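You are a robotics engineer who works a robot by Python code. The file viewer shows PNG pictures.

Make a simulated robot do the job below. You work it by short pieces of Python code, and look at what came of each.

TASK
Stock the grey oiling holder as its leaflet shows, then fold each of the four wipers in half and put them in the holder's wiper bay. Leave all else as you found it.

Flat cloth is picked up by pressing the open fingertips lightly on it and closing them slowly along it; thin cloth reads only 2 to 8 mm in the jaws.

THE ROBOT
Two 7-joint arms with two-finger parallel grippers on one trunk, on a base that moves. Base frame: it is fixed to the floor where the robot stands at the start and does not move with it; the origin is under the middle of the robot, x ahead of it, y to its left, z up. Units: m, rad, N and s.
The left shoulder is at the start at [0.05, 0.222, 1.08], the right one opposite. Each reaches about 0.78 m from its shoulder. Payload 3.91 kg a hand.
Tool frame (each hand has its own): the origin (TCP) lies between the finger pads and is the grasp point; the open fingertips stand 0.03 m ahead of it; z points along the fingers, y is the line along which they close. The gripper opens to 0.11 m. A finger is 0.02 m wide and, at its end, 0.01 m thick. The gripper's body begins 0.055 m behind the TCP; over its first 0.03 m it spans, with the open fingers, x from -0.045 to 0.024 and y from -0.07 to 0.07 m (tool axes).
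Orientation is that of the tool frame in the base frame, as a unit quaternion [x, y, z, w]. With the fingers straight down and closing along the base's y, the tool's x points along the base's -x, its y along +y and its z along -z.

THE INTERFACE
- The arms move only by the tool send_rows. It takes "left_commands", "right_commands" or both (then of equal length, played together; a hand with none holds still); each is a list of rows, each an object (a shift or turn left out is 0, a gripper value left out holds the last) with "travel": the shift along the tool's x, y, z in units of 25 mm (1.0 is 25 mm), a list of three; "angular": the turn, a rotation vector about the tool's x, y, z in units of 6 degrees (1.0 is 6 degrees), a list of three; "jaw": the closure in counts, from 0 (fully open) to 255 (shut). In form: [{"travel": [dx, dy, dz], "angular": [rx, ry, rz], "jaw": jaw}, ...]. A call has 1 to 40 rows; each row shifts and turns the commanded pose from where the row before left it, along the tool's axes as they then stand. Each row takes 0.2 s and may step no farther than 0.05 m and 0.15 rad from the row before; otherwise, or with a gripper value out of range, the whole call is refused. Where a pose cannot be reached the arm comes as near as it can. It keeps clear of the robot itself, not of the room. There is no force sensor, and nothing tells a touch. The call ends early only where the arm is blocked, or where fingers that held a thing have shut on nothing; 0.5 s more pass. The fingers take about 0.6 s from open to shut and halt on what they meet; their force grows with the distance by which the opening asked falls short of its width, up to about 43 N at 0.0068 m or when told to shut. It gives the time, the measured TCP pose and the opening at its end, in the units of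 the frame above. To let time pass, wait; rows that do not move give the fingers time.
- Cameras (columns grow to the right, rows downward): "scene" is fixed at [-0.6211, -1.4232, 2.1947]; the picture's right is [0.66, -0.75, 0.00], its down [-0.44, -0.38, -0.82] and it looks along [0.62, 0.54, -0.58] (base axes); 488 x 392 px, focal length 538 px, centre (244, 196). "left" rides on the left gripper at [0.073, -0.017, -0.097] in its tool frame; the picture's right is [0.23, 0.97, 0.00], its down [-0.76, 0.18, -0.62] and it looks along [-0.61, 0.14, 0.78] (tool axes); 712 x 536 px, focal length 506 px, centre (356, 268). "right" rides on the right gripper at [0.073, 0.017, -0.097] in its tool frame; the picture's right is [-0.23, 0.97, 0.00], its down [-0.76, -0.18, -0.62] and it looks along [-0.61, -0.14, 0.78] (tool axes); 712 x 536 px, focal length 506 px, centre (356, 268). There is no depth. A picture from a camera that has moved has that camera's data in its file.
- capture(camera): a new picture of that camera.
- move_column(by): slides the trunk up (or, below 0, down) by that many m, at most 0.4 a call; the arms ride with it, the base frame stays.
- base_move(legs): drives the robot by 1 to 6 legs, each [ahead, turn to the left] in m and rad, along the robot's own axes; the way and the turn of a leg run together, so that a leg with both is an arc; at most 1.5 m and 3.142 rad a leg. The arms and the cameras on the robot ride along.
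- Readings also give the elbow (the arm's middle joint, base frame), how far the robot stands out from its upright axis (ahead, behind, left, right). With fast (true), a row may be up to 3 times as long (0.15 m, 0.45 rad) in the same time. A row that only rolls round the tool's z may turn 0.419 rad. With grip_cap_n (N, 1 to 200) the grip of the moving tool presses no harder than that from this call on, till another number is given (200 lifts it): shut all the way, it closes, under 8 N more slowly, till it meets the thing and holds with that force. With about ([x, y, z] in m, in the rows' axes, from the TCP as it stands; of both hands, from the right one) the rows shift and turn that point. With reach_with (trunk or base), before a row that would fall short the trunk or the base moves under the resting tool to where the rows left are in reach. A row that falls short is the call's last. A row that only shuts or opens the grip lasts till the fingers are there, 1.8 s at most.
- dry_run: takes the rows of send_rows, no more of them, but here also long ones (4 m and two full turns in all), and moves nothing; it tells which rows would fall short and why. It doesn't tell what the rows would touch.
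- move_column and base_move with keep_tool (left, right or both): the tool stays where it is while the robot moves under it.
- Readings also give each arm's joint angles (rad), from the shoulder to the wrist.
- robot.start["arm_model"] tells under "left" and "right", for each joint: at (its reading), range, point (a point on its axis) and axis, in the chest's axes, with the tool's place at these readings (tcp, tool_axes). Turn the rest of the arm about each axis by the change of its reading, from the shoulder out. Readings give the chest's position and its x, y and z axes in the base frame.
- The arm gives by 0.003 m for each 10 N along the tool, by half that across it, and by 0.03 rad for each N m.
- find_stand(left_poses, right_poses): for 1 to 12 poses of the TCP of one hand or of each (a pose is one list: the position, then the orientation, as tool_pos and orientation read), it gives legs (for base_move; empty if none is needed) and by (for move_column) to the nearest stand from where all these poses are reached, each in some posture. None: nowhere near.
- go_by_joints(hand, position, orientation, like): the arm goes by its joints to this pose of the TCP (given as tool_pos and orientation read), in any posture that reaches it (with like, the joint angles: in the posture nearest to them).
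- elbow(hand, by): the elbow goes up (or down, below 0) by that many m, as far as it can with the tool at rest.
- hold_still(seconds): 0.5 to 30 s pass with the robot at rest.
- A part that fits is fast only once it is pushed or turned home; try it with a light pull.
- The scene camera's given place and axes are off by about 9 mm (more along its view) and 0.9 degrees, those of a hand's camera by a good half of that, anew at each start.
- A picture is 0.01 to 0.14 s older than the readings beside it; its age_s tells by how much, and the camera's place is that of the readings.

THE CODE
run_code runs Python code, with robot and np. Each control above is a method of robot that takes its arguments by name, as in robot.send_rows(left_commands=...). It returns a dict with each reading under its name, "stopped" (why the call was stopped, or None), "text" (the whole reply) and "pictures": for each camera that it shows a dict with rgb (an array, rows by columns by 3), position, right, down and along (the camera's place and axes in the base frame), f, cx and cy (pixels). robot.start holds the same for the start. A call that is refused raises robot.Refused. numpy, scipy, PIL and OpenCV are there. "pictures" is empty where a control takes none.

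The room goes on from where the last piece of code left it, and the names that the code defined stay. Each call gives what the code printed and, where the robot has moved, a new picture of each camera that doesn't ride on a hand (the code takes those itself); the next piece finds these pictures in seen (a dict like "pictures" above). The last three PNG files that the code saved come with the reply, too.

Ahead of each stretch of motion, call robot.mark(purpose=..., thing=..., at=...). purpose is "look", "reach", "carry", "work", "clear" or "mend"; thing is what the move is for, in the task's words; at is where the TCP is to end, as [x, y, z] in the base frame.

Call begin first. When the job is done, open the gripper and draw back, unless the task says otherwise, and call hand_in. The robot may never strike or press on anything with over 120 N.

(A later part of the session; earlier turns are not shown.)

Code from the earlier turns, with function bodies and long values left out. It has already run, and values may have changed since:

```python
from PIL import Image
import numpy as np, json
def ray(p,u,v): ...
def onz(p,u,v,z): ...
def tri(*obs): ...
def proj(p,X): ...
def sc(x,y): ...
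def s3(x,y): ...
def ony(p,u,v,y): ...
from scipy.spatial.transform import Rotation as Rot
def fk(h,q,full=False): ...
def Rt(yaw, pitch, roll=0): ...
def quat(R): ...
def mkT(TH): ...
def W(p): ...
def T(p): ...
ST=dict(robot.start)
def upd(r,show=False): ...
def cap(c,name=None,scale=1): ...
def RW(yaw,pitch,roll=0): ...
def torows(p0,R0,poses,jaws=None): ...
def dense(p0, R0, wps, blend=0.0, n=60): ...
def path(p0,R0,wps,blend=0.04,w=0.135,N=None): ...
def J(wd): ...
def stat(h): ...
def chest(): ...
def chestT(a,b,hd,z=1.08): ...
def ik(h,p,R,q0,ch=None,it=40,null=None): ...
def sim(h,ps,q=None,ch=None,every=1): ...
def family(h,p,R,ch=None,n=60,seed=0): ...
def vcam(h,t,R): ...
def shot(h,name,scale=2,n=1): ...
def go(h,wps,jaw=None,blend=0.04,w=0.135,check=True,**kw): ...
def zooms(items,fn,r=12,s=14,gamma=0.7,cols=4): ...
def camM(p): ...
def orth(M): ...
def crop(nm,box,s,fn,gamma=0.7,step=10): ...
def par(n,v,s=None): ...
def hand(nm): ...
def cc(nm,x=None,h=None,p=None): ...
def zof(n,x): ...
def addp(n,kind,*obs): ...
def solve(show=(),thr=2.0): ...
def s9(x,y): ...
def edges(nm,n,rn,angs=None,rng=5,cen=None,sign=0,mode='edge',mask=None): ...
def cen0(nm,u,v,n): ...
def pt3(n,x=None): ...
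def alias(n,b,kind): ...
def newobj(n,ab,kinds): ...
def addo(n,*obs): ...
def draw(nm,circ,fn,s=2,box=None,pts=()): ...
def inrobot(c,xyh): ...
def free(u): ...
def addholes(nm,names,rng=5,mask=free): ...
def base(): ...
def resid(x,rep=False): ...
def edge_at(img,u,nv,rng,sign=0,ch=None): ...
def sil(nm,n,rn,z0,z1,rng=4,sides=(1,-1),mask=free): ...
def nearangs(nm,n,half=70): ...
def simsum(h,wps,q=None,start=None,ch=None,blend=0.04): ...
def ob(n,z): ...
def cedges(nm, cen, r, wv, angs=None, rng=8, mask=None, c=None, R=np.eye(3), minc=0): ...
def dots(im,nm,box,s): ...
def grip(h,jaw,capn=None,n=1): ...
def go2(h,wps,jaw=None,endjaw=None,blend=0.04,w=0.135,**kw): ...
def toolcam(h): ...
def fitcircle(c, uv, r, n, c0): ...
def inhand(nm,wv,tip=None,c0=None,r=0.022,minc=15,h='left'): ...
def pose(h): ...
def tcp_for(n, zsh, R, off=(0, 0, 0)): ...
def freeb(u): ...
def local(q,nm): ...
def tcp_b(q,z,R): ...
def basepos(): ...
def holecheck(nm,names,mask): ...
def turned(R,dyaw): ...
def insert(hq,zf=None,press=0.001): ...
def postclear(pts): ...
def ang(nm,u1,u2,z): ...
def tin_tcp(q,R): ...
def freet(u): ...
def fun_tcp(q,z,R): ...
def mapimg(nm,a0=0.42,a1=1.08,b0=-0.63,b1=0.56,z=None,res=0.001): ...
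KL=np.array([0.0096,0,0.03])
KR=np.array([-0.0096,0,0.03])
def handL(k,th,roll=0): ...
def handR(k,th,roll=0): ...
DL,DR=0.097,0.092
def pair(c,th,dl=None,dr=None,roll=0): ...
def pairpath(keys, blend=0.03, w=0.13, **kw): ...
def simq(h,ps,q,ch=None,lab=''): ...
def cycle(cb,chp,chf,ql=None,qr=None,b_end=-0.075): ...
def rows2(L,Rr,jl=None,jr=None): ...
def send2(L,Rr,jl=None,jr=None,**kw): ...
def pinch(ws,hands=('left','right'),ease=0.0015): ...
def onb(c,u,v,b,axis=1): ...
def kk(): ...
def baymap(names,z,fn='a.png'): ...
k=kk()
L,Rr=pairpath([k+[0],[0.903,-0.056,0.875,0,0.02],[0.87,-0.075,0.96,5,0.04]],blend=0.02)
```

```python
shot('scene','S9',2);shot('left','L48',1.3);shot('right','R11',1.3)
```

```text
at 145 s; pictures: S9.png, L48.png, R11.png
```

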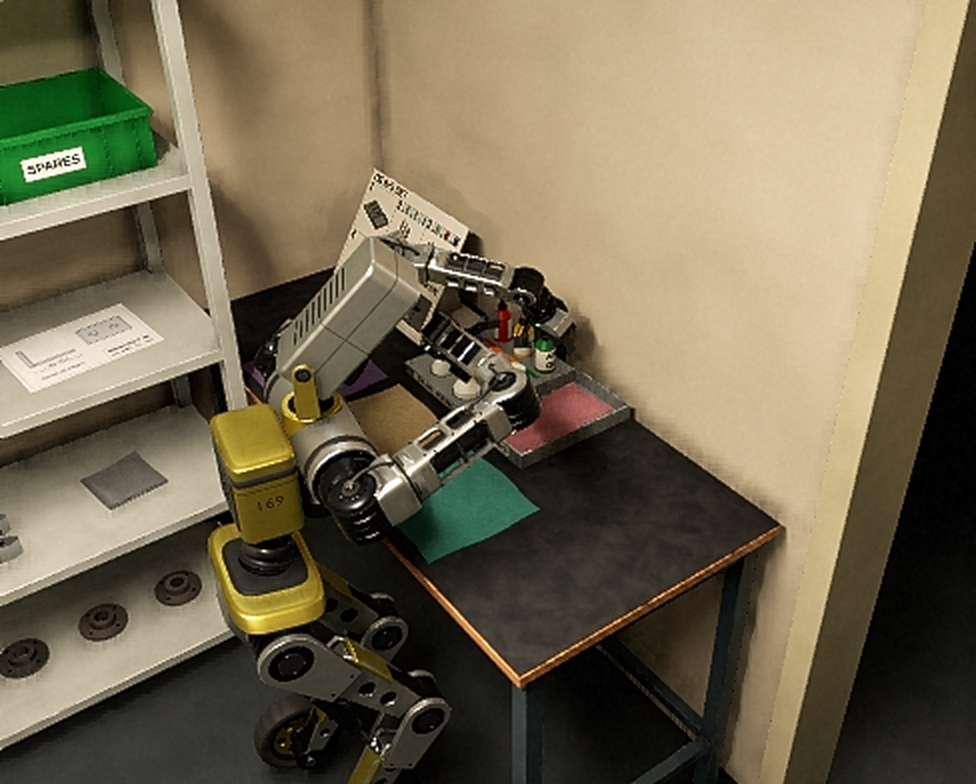

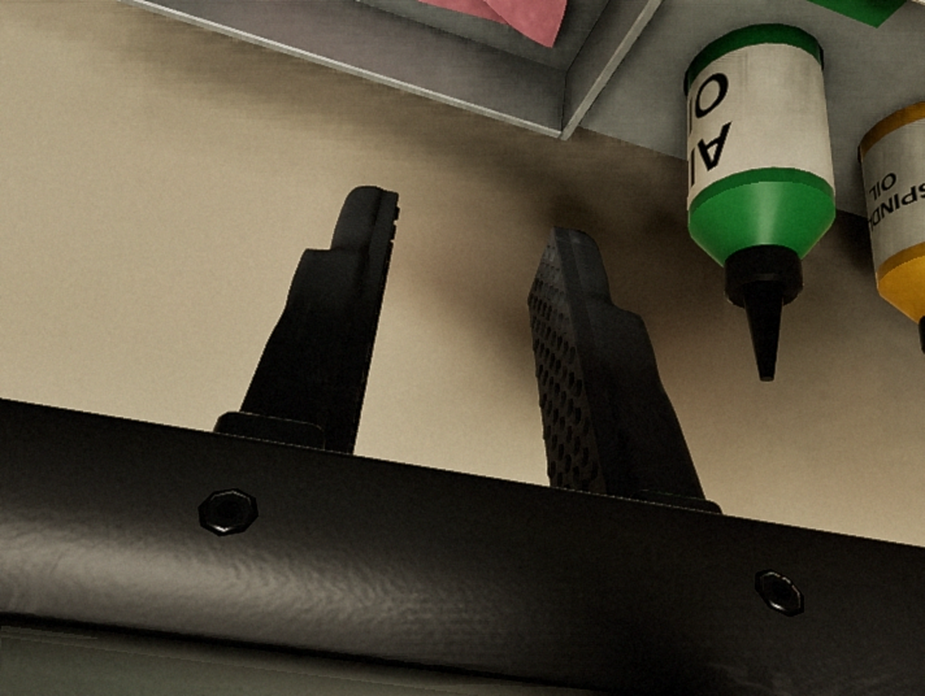

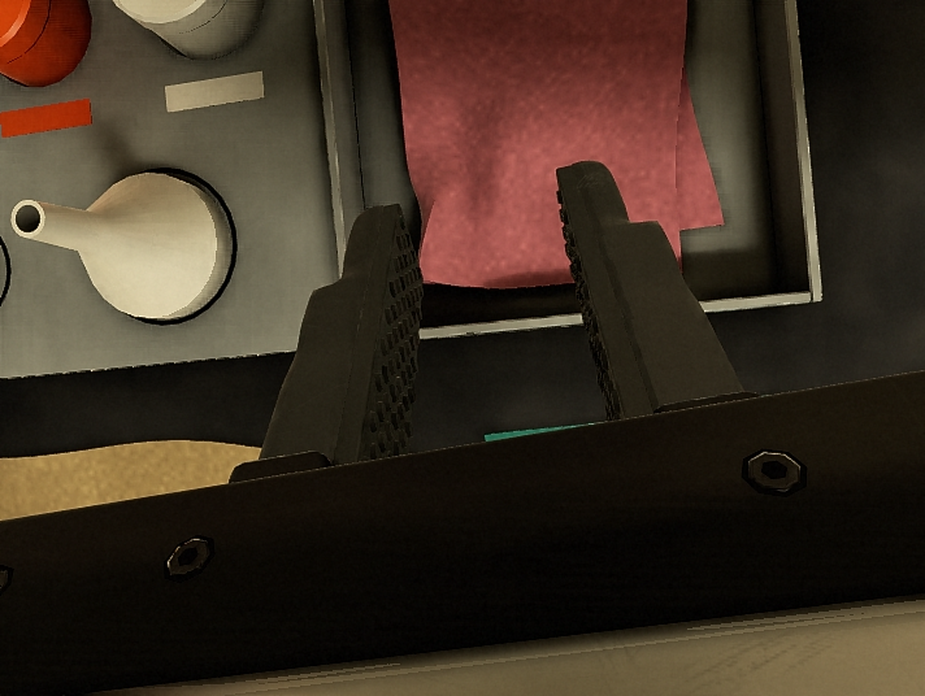

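```python
k0=kk()
cg=(0.5955,-0.187)
L,Rr=pairpath([(*k0,0),(0.74,-0.19,0.95,45,0.04),(cg[0],cg[1],0.885,89.7,0.035)],blend=0.06)
ql=simq('left',L,ST['left_joint angles'],None,'app');qr=simq('right',Rr,ST['right_joint angles'],None,'app')
print(robot.dry_run(**rows2(L,Rr))['text'][:600])
L2,R2=pairpath([(*cg,0.885,89.7,0),(*cg,0.819,89.7,0.02)])
ql=simq('left',L2,ql,None,'down');qr=simq('right',R2,qr,None,'down')
L3,R3=pairpath([(*cg,0.822,89.7,0),(*cg,0.86,89.7,0.017),(cg[0]+0.02,cg[1],0.967,89.7,0.026)])
ql=simq('left',L3,ql,None,'lift');qr=simq('right',R3,qr,None,'lift')
L4,R4=pairpath([(cg[0]+0.02,cg[1],0.967,89.7,0),(0.75,-0.225,0.97,48,0.035),(0.885,-0.235,0.965,10,0.035)],blend=0.06)
ql=simq('left',L4,ql,None,'carry');qr=simq('right',R4,qr,None,'carry')
print(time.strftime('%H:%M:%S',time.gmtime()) if 'time' in globals() else '')
```

```text
KL [ 0.9673 -0.0662  0.9599] KR [ 0.7779 -0.0829  0.9607] c [ 0.8701 -0.0748  0.9603] th 5.0 len 0.1902 grips 0.0321 0.0319
app left n 12 err 0.0000 [ 2.06  0.19 -1.97  2.11 -1.09  1.58  0.32] elb [0.672 0.056 1.209] minz 1.186 post 0.302 lim 0.33 j6
app right n 12 err 0.0001 [ 1.63  1.06 -1.69  2.28 -1.2   0.95 -0.68] elb [ 0.43  -0.643  1.085] minz 1.085 post 0.565 lim 0.18 j4
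every row is in reach
down left n 4 err 0.0000 [ 1.92  0.13 -2.1   2.09 -1.25  1.47  0.38] elb [0.685 0.034 1.171] minz 1.171 post 0.319 lim 0.40 j4
down right n 4 err 0.0000 [ 1.49  1.03 -1.79  2.24 -1.35  0.82 -0.73] elb [ 0.436 -0.64   1.06 ] minz 1.060 post 0.755 lim 0.23 j4
lift left n 7 err 0.0000 [ 2.2   0.27 -1.86  2.02 -0.95  1.76  0.18] elb [0.651 0.083 1.244] minz 1.182 post 0.317 lim 0.24 j6
lift right n 7 err 0.0000 [ 1.78  1.   -1.56  2.18 -0.98  1.11 -0.65] elb [ 0.441 -0.635  1.115] minz 1.067 post 0.755 lim 0.24 j4
carry left n 11 err 0.0001 [ 1.82 -0.09 -1.86  0.6  -1.63  1.34 -2.07] elb [ 0.677 -0.031  1.143] minz 1.143 post 0.317 lim 0.19 j6
carry right n 11 err 0.0000 [ 1.97  0.47 -1.79  1.92 -1.87  1.12  1.2 ] elb [ 0.544 -0.531  1.179] minz 1.117 post 0.701 lim 0.29 j4
at 145 s; pictures: scene
```

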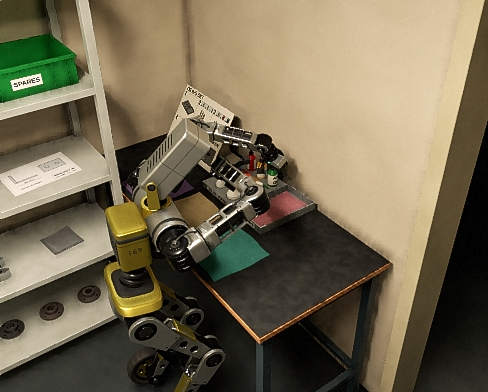

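```python
robot.mark(purpose='reach',thing='green wiper',at=[float(x) for x in L2[-1][0]])
send2(L,Rr,J(0.05),J(0.05));kk()
shot('left','L49',1.3,2);shot('right','R12',1.3,2)
ims=[mapimg(n,a0=0.42,a1=0.80,b0=-0.40,b1=0.02,z=0.8204,res=0.0007) for n in('L49','R12')]
out=Image.new('RGB',(ims[0].width*2,ims[0].height));out.paste(ims[0],(0,0));out.paste(ims[1],(ims[0].width,0));out.save('a.png')
```

```text
left 12 off [-0.4  0.8  1.8] 0.39 K [ 0.5956 -0.0891  0.8868] grip 0.0502 elb [0.667 0.055 1.215] [2.087, 0.187, -1.991, 2.119, -1.079, 1.566, 0.307]
right 12 off [-0.9  0.4  1.3] 0.56 K [ 0.5942 -0.2789  0.8863] grip 0.05 elb [ 0.43  -0.643  1.08 ] [1.604, 1.052, -1.646, 2.286, -1.21, 0.974, -0.649]
KL [ 0.5956 -0.0891  0.8868] KR [ 0.5942 -0.2789  0.8863] c [ 0.5949 -0.1865  0.8865] th 89.6 len 0.1898 grips 0.0502 0.05
at 148 s; pictures: scene, L49.png, R12.png, a.png
```

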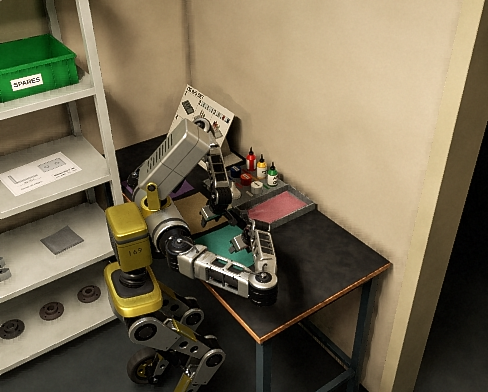

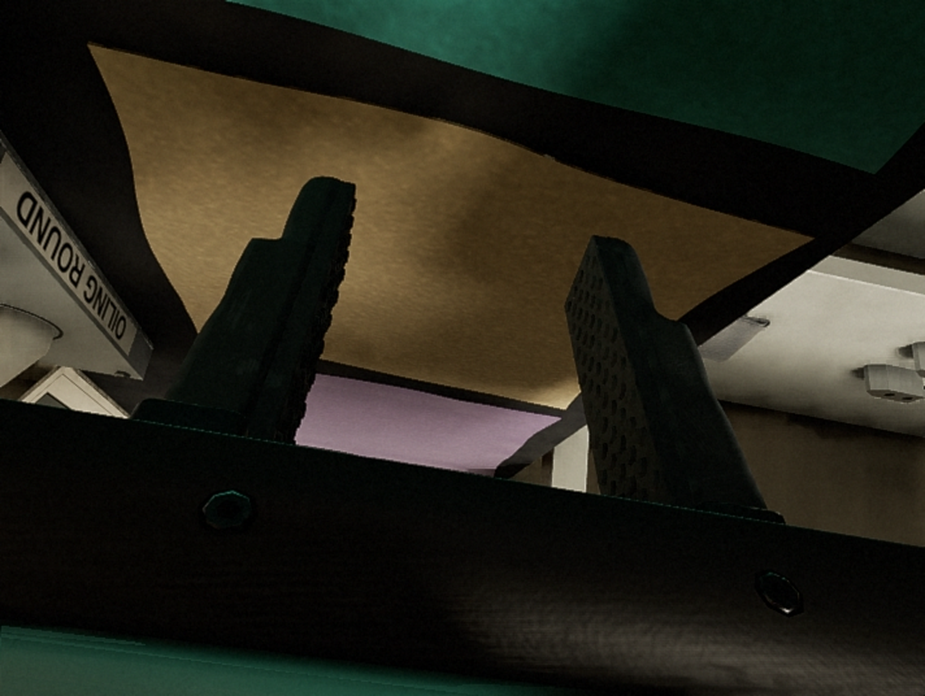

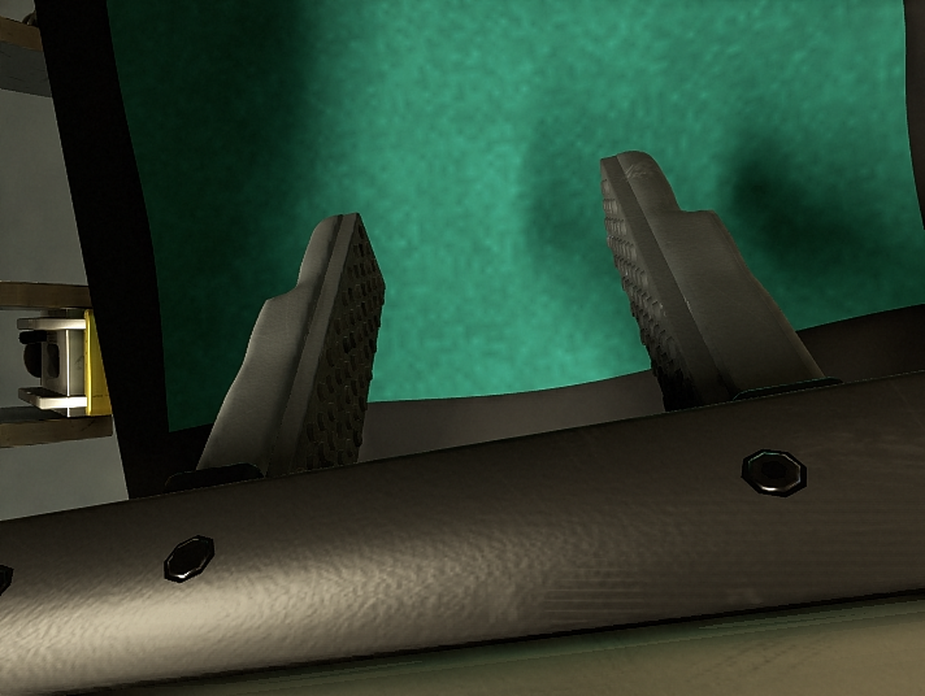

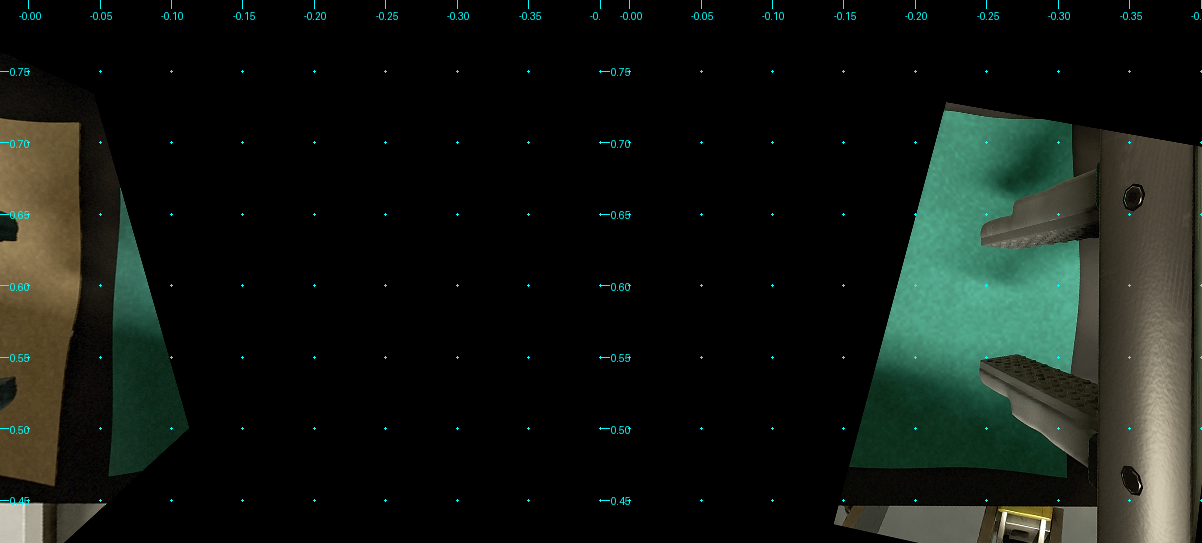

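```python
k0=kk()
cg=(0.594,-0.187)
L2,R2=pairpath([(*k0,0),(*cg,0.835,89.7,0.022),(*cg,0.8178,89.7,0.007)],blend=0.005)
send2(L2,R2,J(0.05),J(0.05));k1=kk()
```

```text
KL [ 0.5956 -0.0891  0.8868] KR [ 0.5942 -0.2789  0.8863] c [ 0.5949 -0.1865  0.8865] th 89.6 len 0.1898 grips 0.0502 0.05
left 5 off [ 0.  -0.3  4.1] 0.59 K [ 0.5945 -0.09    0.8219] grip 0.0502 elb [0.683 0.031 1.176] [1.946, 0.115, -2.112, 2.087, -1.225, 1.461, 0.372]
right 5 off [-0.   0.   3.2] 0.74 K [ 0.5937 -0.2786  0.8212] grip 0.05 elb [ 0.432 -0.642  1.057] [1.475, 1.04, -1.77, 2.244, -1.347, 0.827, -0.738]
KL [ 0.5945 -0.09    0.8219] KR [ 0.5937 -0.2786  0.8212] c [ 0.5941 -0.1868  0.8215] th 89.7 len 0.1887 grips 0.0502 0.05
at 149 s; pictures: scene
```

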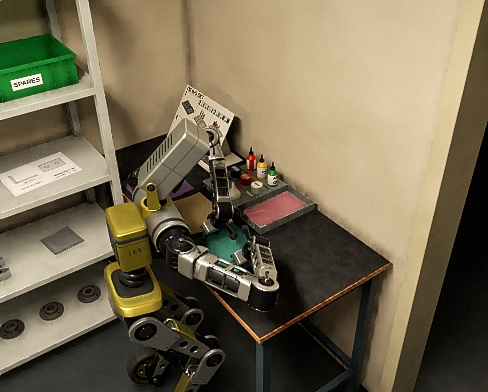

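```python
robot.mark(purpose='work',thing='green wiper',at=[float(x) for x in pose('left')[0]])
pinch([0.044,0.037,0.030,0.023,0.016,0.009,0.002,0.0],ease=0.001)
print(ST.get('stopped'))
if ST['left_grip_width']>0.006 or ST['right_grip_width']>0.006:
    upd(robot.send_rows(left_commands=[{'jaw':255}],right_commands=[{'jaw':255}]))
kk()
shot('left','L50',1.3);shot('right','R13',1.3)
```

```text
left K [ 0.595  -0.0908  0.8219] grip 0.0027
right K [ 0.5946 -0.2786  0.8212] grip 0.0019
None
KL [ 0.595  -0.0908  0.8219] KR [ 0.5946 -0.2786  0.8212] c [ 0.5948 -0.1872  0.8216] th 89.9 len 0.1879 grips 0.0027 0.0019
at 157 s; pictures: scene, L50.png, R13.png
```

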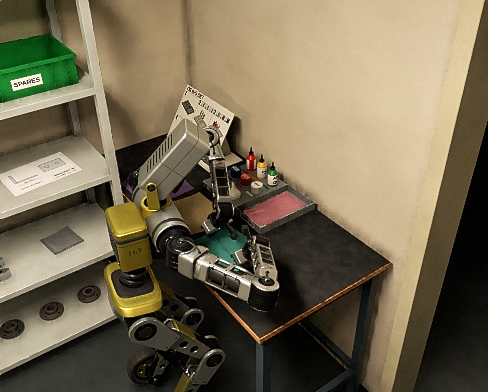

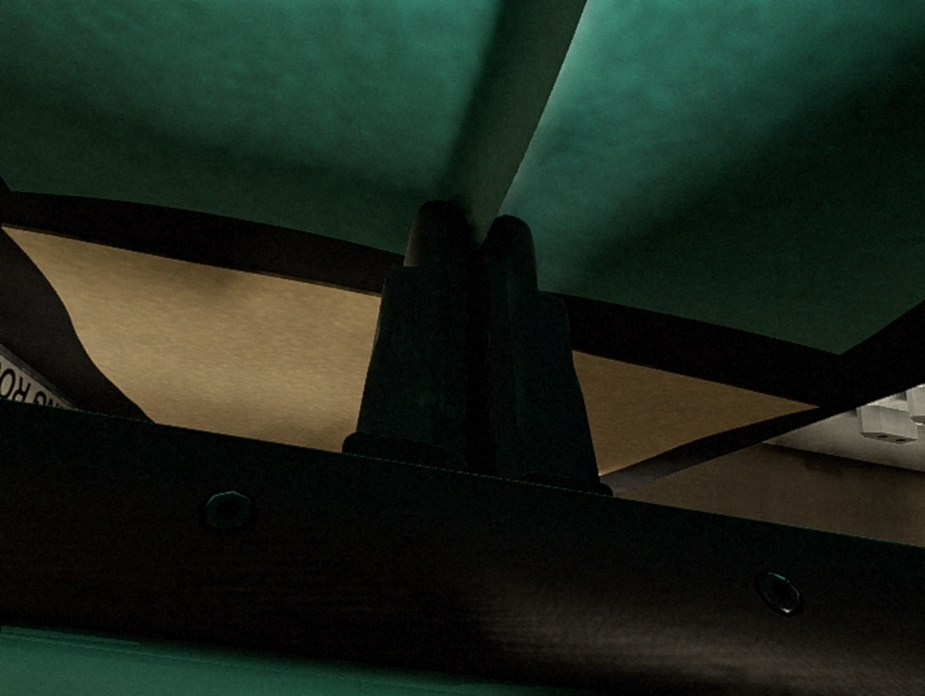

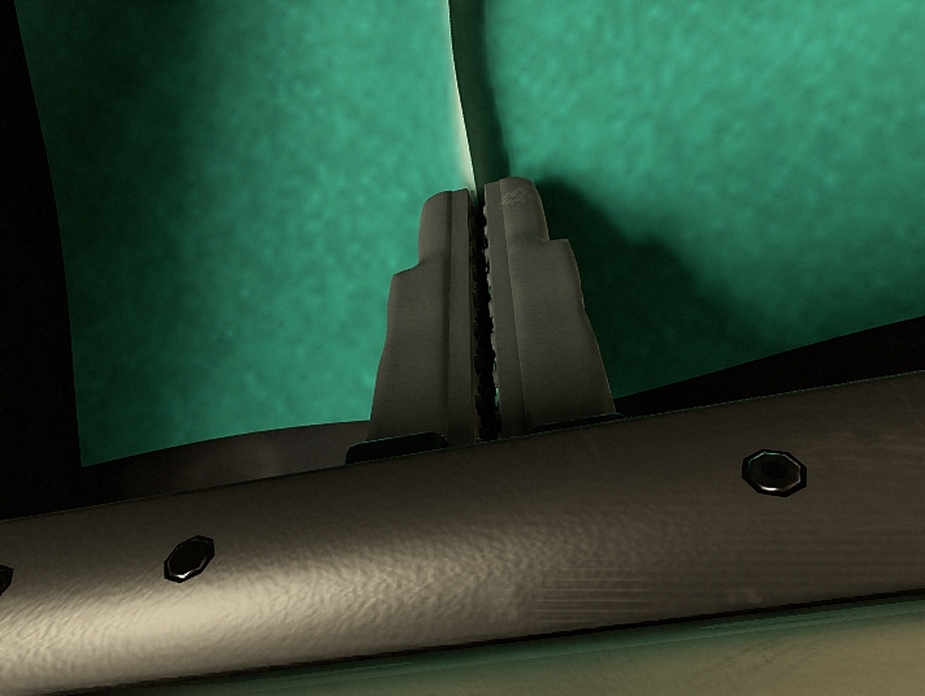

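```python
k0=kk()
keys=[(*k0,0),(k0[0],k0[1],0.86,k0[3],0.016),(k0[0]+0.012,k0[1],0.965,k0[3],0.026),(0.74,-0.235,0.978,48,0.033),(0.895,-0.232,0.965,8,0.033)]
L,Rr=pairpath(keys,blend=0.04,w=0.12)
ql=simq('left',L,ST['left_joint angles'],None,'c');qr=simq('right',Rr,ST['right_joint angles'],None,'c')
robot.mark(purpose='carry',thing='green wiper',at=[float(x) for x in handL([1.007,-0.057,0.844],0)[0]])
send2(L,Rr);kk()
shot('left','L51',1.3);shot('right','R14',1.3);shot('scene','S10',2)
```

```text
KL [ 0.595  -0.0908  0.8219] KR [ 0.5946 -0.2786  0.8212] c [ 0.5948 -0.1872  0.8216] th 89.9 len 0.1879 grips 0.0027 0.0019
c left n 19 err 0.0002 [ 1.8  -0.13 -1.86  0.47 -1.61  1.31 -2.18] elb [ 0.673 -0.044  1.136] minz 1.136 post 0.318 lim 0.20 j6
c right n 19 err 0.0000 [ 1.94  0.43 -1.76  1.86 -1.88  1.16  1.22] elb [ 0.552 -0.521  1.173] minz 1.063 post 0.694 lim 0.24 j4
left 19 off [-1.   0.8 -4. ] 0.61 K [ 0.9898 -0.2179  0.9609] grip 0.0024 elb [ 0.675 -0.038  1.139] [1.806, -0.112, -1.906, 0.515, -1.562, 1.297, -2.159]
right 19 off [-0.1  1.2 -3.6] 0.51 K [ 0.8037 -0.2438  0.9614] grip 0.0019 elb [ 0.555 -0.52   1.169] [1.923, 0.422, -1.751, 1.862, -1.892, 1.171, 1.216]
KL [ 0.9898 -0.2179  0.9609] KR [ 0.8037 -0.2438  0.9614] c [ 0.8943 -0.2312  0.9612] th 7.9 len 0.188 grips 0.0024 0.0019
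at 161 s; pictures: scene, L51.png, R14.png, S10.png
```

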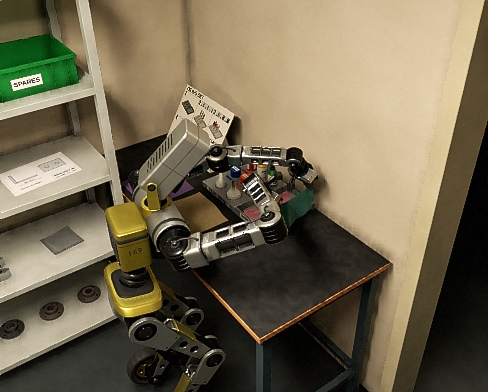

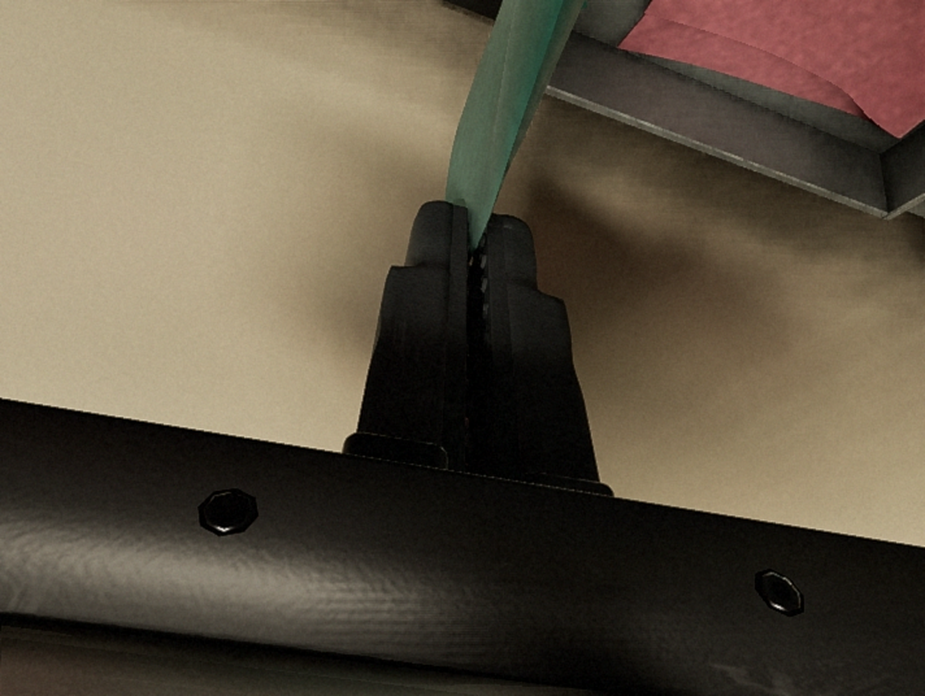

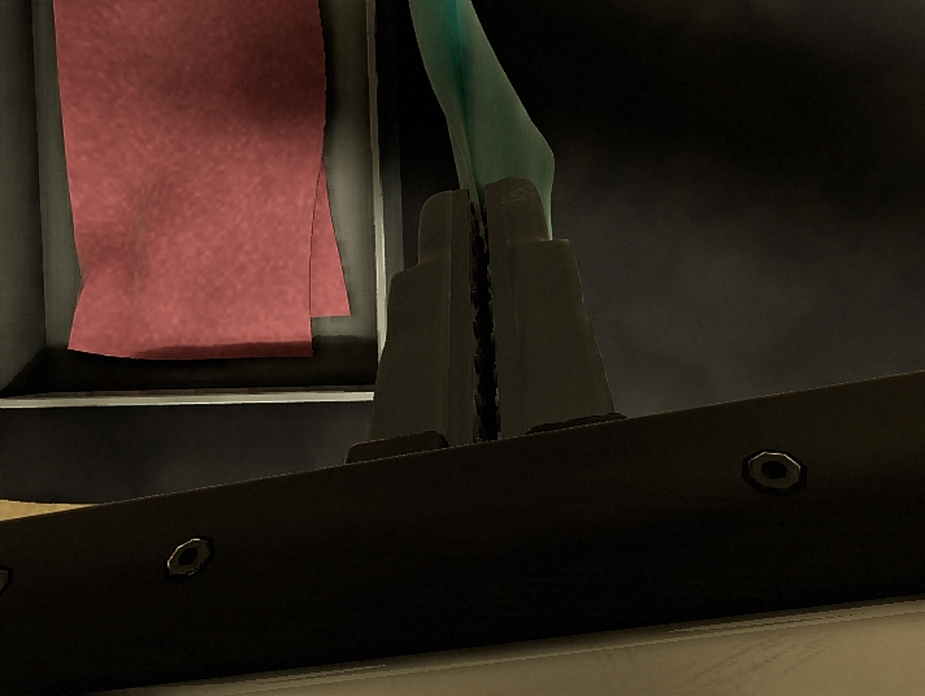

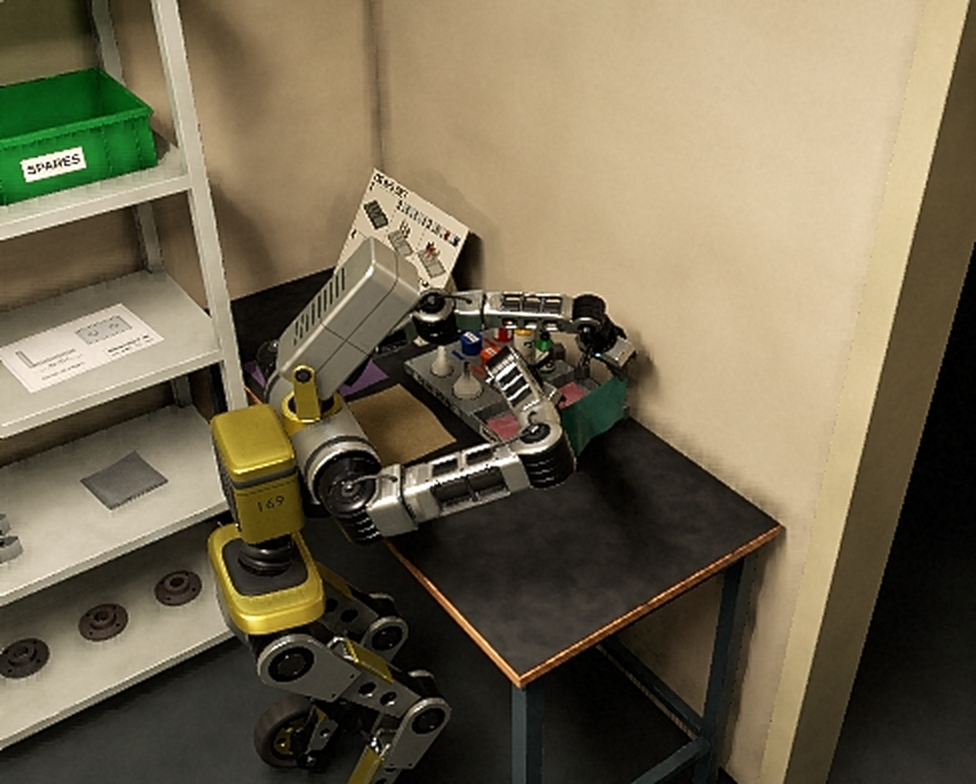

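```python
k0=kk()
keys=[(*k0,0),(0.900,-0.222,0.932,5,0.025),(0.908,-0.165,0.905,2,0.022),(0.91,-0.105,0.887,0,0.02),(0.91,-0.073,0.870,0,0.016)]
L,Rr=pairpath(keys,blend=0.02,dl=DL-0.0005,dr=DR-0.0005)
send2(L,Rr);kk()
shot('left','L52',1.3);shot('right','R15',1.3);shot('scene','S11',1);crop('S11',(220,150,340,250),8,'a.png')
```

```text
KL [ 0.9898 -0.2179  0.9609] KR [ 0.8037 -0.2438  0.9614] c [ 0.8943 -0.2312  0.9612] th 7.9 len 0.188 grips 0.0024 0.0019
left 10 off [ 1.2 -0.5  0.1] 0.38 K [ 1.0079 -0.0735  0.8701] grip 0.0024 elb [0.695 0.118 1.121] [1.758, 0.419, -1.991, 1.096, -1.7, 1.012, -2.164]
right 10 off [0.  0.5 0.1] 0.26 K [ 0.8185 -0.0724  0.8701] grip 0.0019 elb [ 0.612 -0.343  1.114] [1.719, -0.209, -1.815, 1.386, -2.058, 1.246, 1.555]
KL [ 1.0079 -0.0735  0.8701] KR [ 0.8185 -0.0724  0.8701] c [ 0.9107 -0.0729  0.8701] th -0.3 len 0.1894 grips 0.0024 0.0019
at 164 s; pictures: scene, R15.png, S11.png, a.png
```

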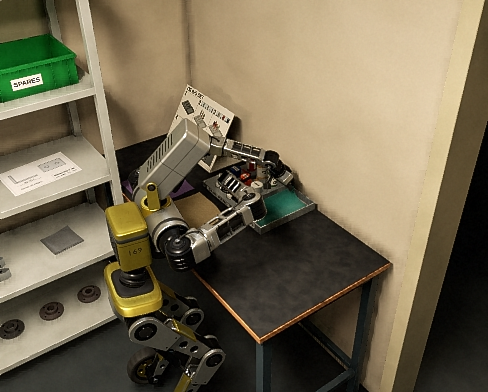

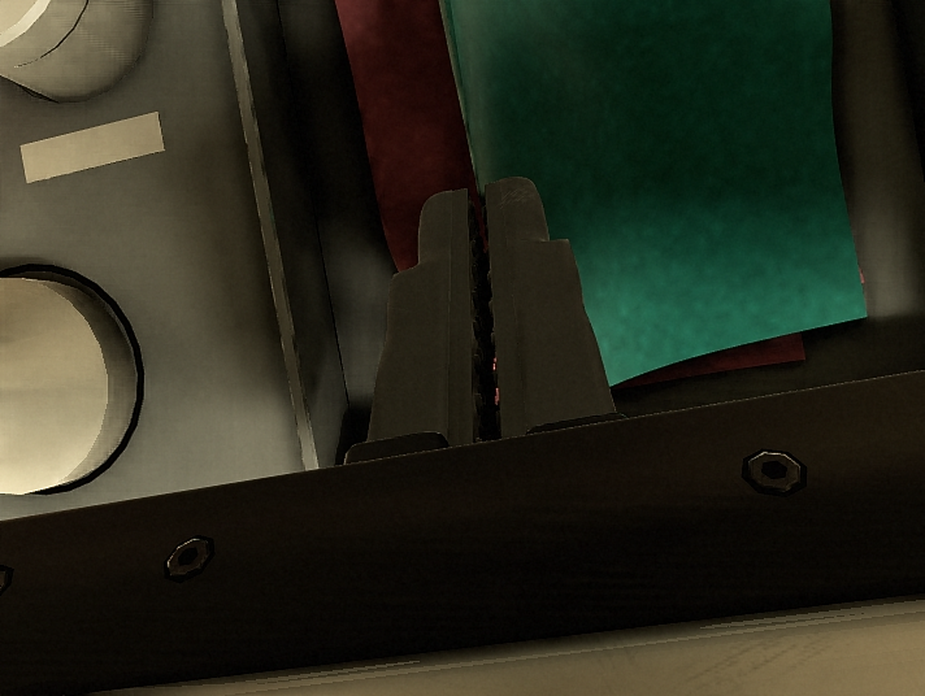

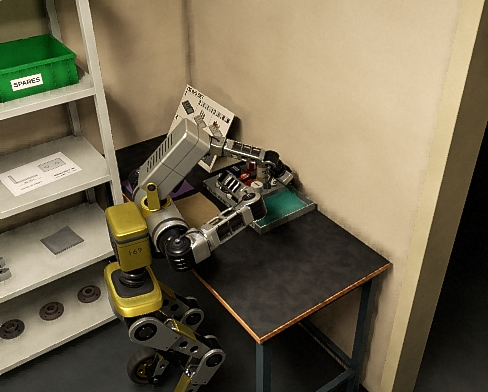

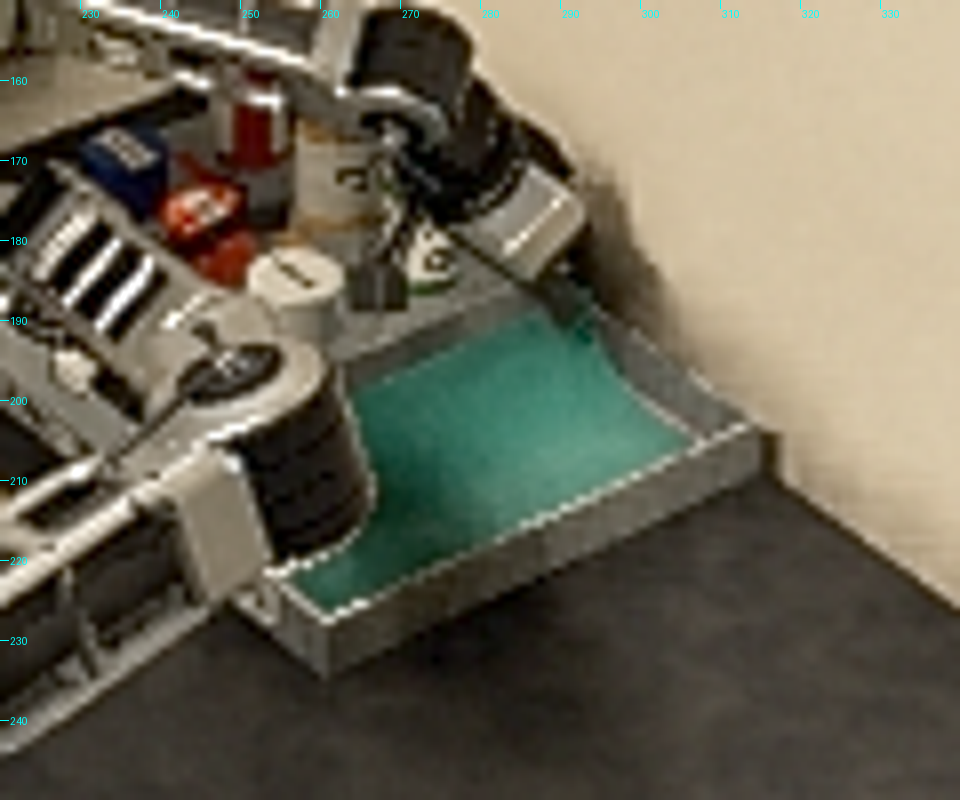

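```python
baymap(['R15','L52'],0.832)
```

```text
at 164 s; pictures: a.png
```

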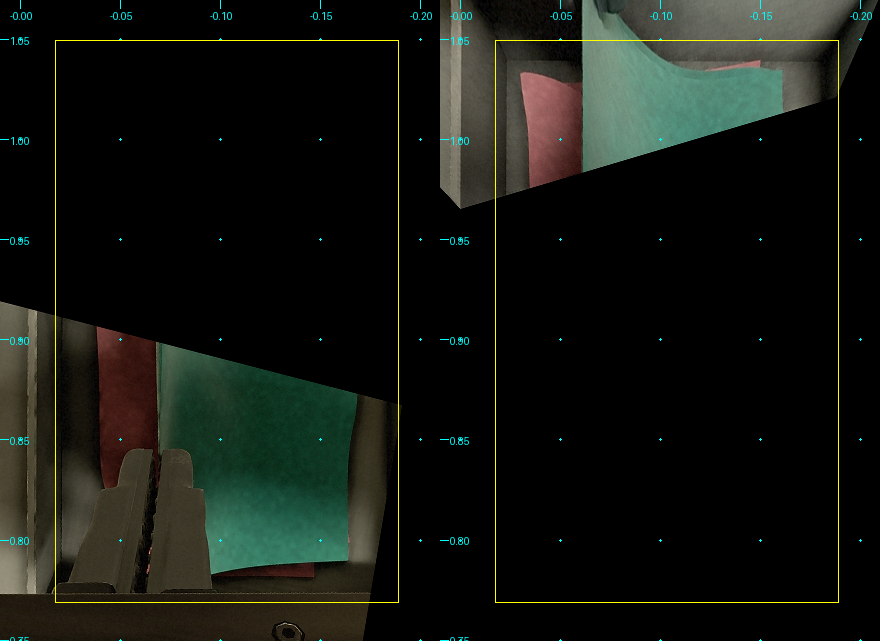

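```python
k0=kk()
L,Rr=pairpath([(*k0,0),(0.91,-0.062,0.857,0,0.012),(0.91,-0.057,0.843,0,0.01)],blend=0.01,dl=DL-0.0005,dr=DR-0.0005)
send2(L,Rr)
robot.mark(purpose='clear',thing='green wiper',at=[float(x) for x in handL([0.96,-0.06,0.93],5)[0]])
upd(robot.send_rows(left_commands=[{'jaw':int(J(0.032))}],right_commands=[{'jaw':int(J(0.032))}]))
k0=kk()
L,Rr=pairpath([(*k0,0),(0.903,-0.056,0.878,0,0.015),(0.875,-0.075,0.94,4,0.03)],blend=0.02)
send2(L,Rr);kk()
shot('left','L53',1.3);shot('right','R16',1.3);baymap(['R16','L53'],0.833);shot('scene','S12',1);crop('S12',(220,150,340,250),8,'b.png')
```

```text
KL [ 1.0079 -0.0735  0.8701] KR [ 0.8185 -0.0724  0.8701] c [ 0.9107 -0.0729  0.8701] th -0.3 len 0.1894 grips 0.0024 0.0019
left 3 off [-0.5  0.2 -0. ] 0.55 K [ 1.0061 -0.0568  0.843 ] grip 0.0024 elb [0.694 0.131 1.11 ] [1.721, 0.463, -2.011, 1.131, -1.737, 0.958, -2.154]
right 3 off [ 0.4 -0.2  0.5] 0.37 K [ 0.8191 -0.0571  0.8436] grip 0.0019 elb [ 0.612 -0.325  1.097] [1.663, -0.272, -1.857, 1.316, -2.101, 1.22, 1.578]
KL [ 1.0061 -0.0567  0.8431] KR [ 0.819  -0.0572  0.8436] c [ 0.91   -0.057   0.8434] th 0.1 len 0.187 grips 0.0324 0.0321
left 5 off [ 1.  -0.3  0.2] 0.41 K [ 0.9728 -0.0683  0.9402] grip 0.0324 elb [0.68  0.14  1.163] [1.92, 0.49, -1.965, 1.292, -1.684, 1.185, -2.035]
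right 5 off [0.  0.1 0.6] 0.3 K [ 0.7832 -0.0813  0.9406] grip 0.0321 elb [ 0.604 -0.371  1.16 ] [1.864, -0.106, -1.698, 1.587, -1.951, 1.333, 1.527]
KL [ 0.9728 -0.0683  0.9402] KR [ 0.7832 -0.0813  0.9406] c [ 0.8755 -0.075   0.9404] th 3.9 len 0.19 grips 0.0324 0.0321
at 167 s; pictures: scene, a.png, S12.png, b.png
```

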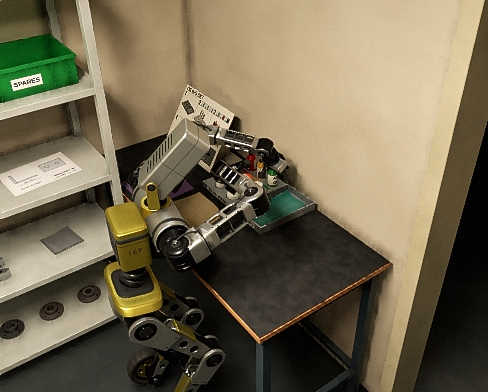

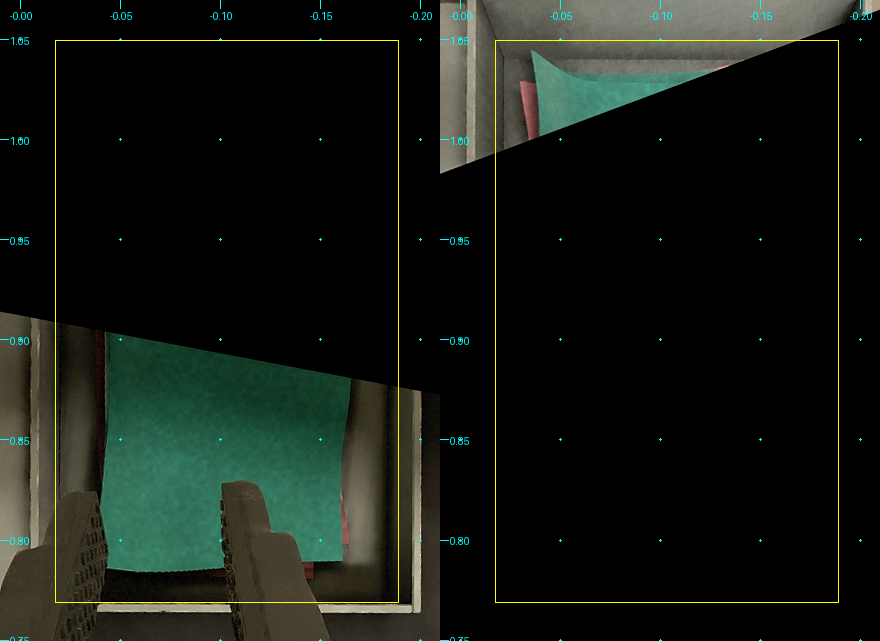

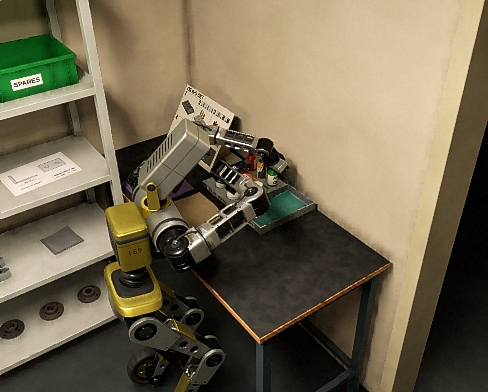

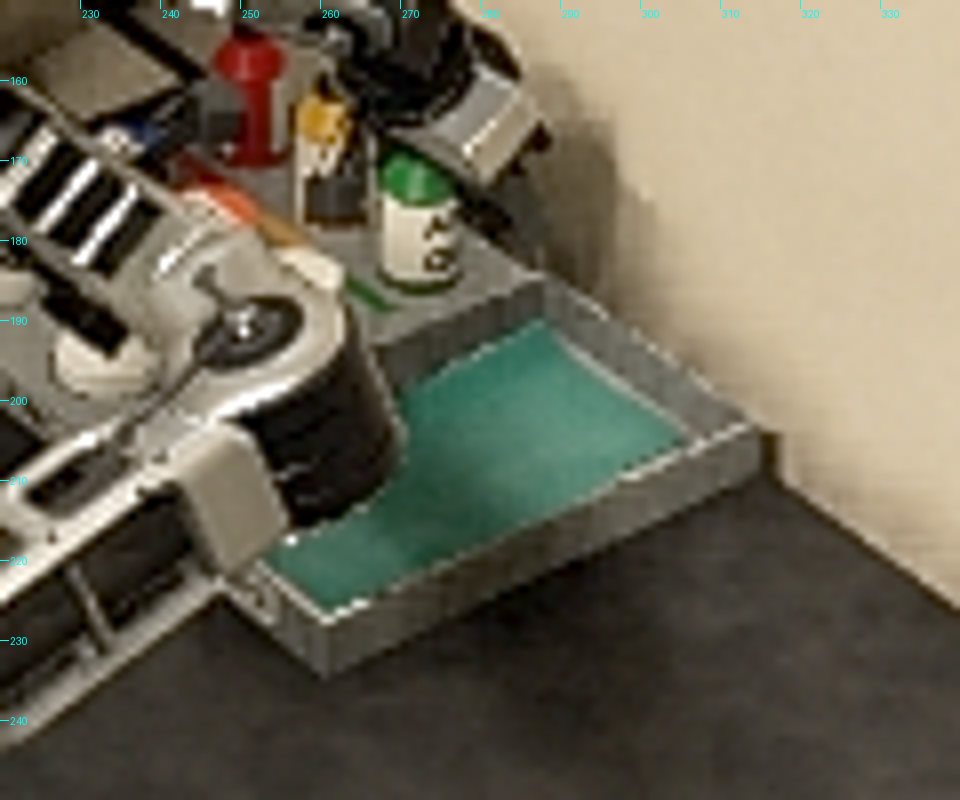

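```python
base();c0,C0=chest();cB=T(c0);h0=np.degrees(np.arctan2(*T(C0[:,0])[[1,0]]))
def rotk(k,d):
    M=Rot.from_euler('z',d,degrees=True).as_matrix()[:2,:2];p=cB[:2]+M@(np.array(k[:2])-cB[:2]);return (p[0],p[1],k[2],k[3]+d)
k0=kk()
for hd in (5,10,15):
    print('--- hd',hd)
    ch=chestT(cB[0],cB[1],hd,cB[2])
    pre=(0.597,0.095,0.93,87)
    p0=rotk(pre,h0-hd);print(np.round(p0,3))
    L,Rr=pairpath([(*k0,0),(0.76,-0.11,0.95,35,0.04),(*p0,0.04)],blend=0.06)
    ql=simq('left',L,ST['left_joint angles'],None,'app');qr=simq('right',Rr,ST['right_joint angles'],None,'app')
    L2,R2=pairpath([(*pre,0),(0.597,0.095,0.82,87,0.02)])
    ql=simq('left',L2,ql,ch,'down');qr=simq('right',R2,qr,ch,'down')
    up=(0.61,0.085,0.97,87)
    L2,R2=pairpath([(0.597,0.095,0.82,87,0),(*up,0.02)])
    ql=simq('left',L2,ql,ch,'up');qr=simq('right',R2,qr,ch,'up')
    u0=rotk(up,h0-hd);print(np.round(u0,3))
    L2,R2=pairpath([(*u0,0),(0.76,-0.2,0.978,42,0.033),(0.895,-0.232,0.965,8,0.033)])
    ql=simq('left',L2,ql,None,'carry');qr=simq('right',R2,qr,None,'carry')
print({k:v for k,v in ST.items() if 'stand' in k or 'out' in k})
```

```text
base [ 0.3118 -0.139   1.0771] -11.3
KL [ 0.9728 -0.0683  0.9402] KR [ 0.7832 -0.0813  0.9406] c [ 0.8755 -0.075   0.9404] th 3.9 len 0.19 grips 0.0324 0.0321
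--- hd 5
[ 0.651  0.006  0.93  70.742]
app left n 10 err 0.0000 [ 2.27  1.   -2.13  2.36 -1.52  1.82 -0.49] elb [0.59  0.278 1.181] minz 1.173 post 0.189 lim 0.15 j4
app right n 10 err 0.0000 [ 1.8   0.3  -1.64  2.16 -1.73  0.85  0.56] elb [ 0.582 -0.489  1.142] minz 1.142 post 0.550 lim 0.28 j4
down left n 6 err 0.0000 [ 1.98  0.93 -2.3   2.35 -1.85  1.62 -0.32] elb [0.5   0.332 1.141] minz 1.141 post 0.058 lim 0.13 j4
down right n 6 err 0.0000 [ 1.57  0.26 -1.85  2.13 -2.13  0.76  0.67] elb [ 0.677 -0.389  1.07 ] minz 1.070 post 0.534 lim 0.34 j4
up left n 8 err 0.0000 [ 2.33  0.94 -2.06  2.28 -1.41  1.87 -0.53] elb [0.466 0.328 1.201] minz 1.149 post 0.067 lim 0.13 j6
up right n 8 err 0.0000 [ 1.88  0.35 -1.58  2.13 -1.54  0.88  0.44] elb [ 0.66  -0.416  1.165] minz 1.085 post 0.536 lim 0.35 j4
[ 0.661 -0.007  0.97  70.742]
carry left n 14 err 0.0002 [ 1.8  -0.13 -1.87  0.48 -1.6   1.31 -2.17] elb [ 0.674 -0.043  1.138] minz 1.138 post 0.222 lim 0.17 j6
carry right n 14 err 0.0000 [ 1.93  0.43 -1.75  1.87 -1.89  1.16  1.22] elb [ 0.554 -0.522  1.172] minz 1.155 post 0.640 lim 0.27 j4
--- hd 10
[ 0.662 -0.024  0.93  65.742]
app left n 9 err 0.0000 [ 2.22  0.87 -2.09  2.29 -1.52  1.77 -0.52] elb [0.613 0.248 1.193] minz 1.173 post 0.222 lim 0.22 j4
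app right n 9 err 0.0000 [ 1.81  0.38 -1.66  2.23 -1.77  0.87  0.65] elb [ 0.57  -0.511  1.143] minz 1.143 post 0.550 lim 0.26 j4
down left n 6 err 0.0000 [ 1.95  0.8  -2.25  2.28 -1.82  1.59 -0.35] elb [0.491 0.325 1.147] minz 1.147 post 0.062 lim 0.21 j4
down right n 6 err 0.0000 [ 1.56  0.35 -1.86  2.2  -2.2   0.8   0.75] elb [ 0.696 -0.382  1.069] minz 1.069 post 0.534 lim 0.27 j4
up left n 8 err 0.0000 [ 2.28  0.82 -2.03  2.2  -1.41  1.82 -0.57] elb [0.455 0.319 1.212] minz 1.156 post 0.070 lim 0.18 j6
up right n 8 err 0.0000 [ 1.9   0.44 -1.6   2.2  -1.57  0.89  0.52] elb [ 0.677 -0.412  1.167] minz 1.084 post 0.536 lim 0.28 j4
[ 0.671 -0.038  0.97  65.742]
carry left n 12 err 0.0002 [ 1.8  -0.13 -1.87  0.49 -1.61  1.31 -2.17] elb [ 0.674 -0.042  1.138] minz 1.138 post 0.251 lim 0.22 j6
carry right n 12 err 0.0000 [ 1.94  0.43 -1.76  1.87 -1.88  1.16  1.22] elb [ 0.553 -0.522  1.173] minz 1.156 post 0.662 lim 0.26 j4
--- hd 15
[ 0.671 -0.055  0.93  60.742]
app left n 8 err 0.0000 [ 2.18  0.75 -2.06  2.21 -1.52  1.73 -0.56] elb [0.632 0.217 1.201] minz 1.173 post 0.251 lim 0.28 j6
app right n 8 err 0.0000 [ 1.83  0.47 -1.67  2.3  -1.81  0.9   0.73] elb [ 0.555 -0.534  1.144] minz 1.144 post 0.550 lim 0.21 j4
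down left n 6 err 0.0000 [ 1.93  0.68 -2.21  2.2  -1.8   1.56 -0.39] elb [0.48  0.317 1.151] minz 1.151 post 0.067 lim 0.28 j4
down right n 6 err 0.0000 [ 1.56  0.44 -1.87  2.27 -2.27  0.83  0.83] elb [ 0.714 -0.374  1.068] minz 1.068 post 0.534 lim 0.21 j4
up left n 8 err 0.0000 [ 2.24  0.7  -1.99  2.13 -1.42  1.78 -0.62] elb [0.443 0.31  1.219] minz 1.161 post 0.075 lim 0.22 j6
up right n 8 err 0.0000 [ 1.93  0.54 -1.62  2.27 -1.6   0.9   0.59] elb [ 0.694 -0.406  1.169] minz 1.083 post 0.536 lim 0.21 j4
[ 0.678 -0.07   0.97  60.742]
carry left n 11 err 0.0002 [ 1.8  -0.13 -1.87  0.49 -1.61  1.31 -2.17] elb [ 0.674 -0.042  1.137] minz 1.137 post 0.274 lim 0.25 j6
carry right n 11 err 0.0000 [ 1.94  0.43 -1.76  1.87 -1.88  1.16  1.22] elb [ 0.553 -0.522  1.174] minz 1.157 post 0.681 lim 0.23 j4
{'stands out': [0.66, 0.29, 0.42, 0.29], "left joints allow a turn about the tool's z of": [0.873, -5.061], "right joints allow a turn about the tool's z of": [2.094, -4.538]}
at 167 s; pictures: none, as the robot has not moved
```

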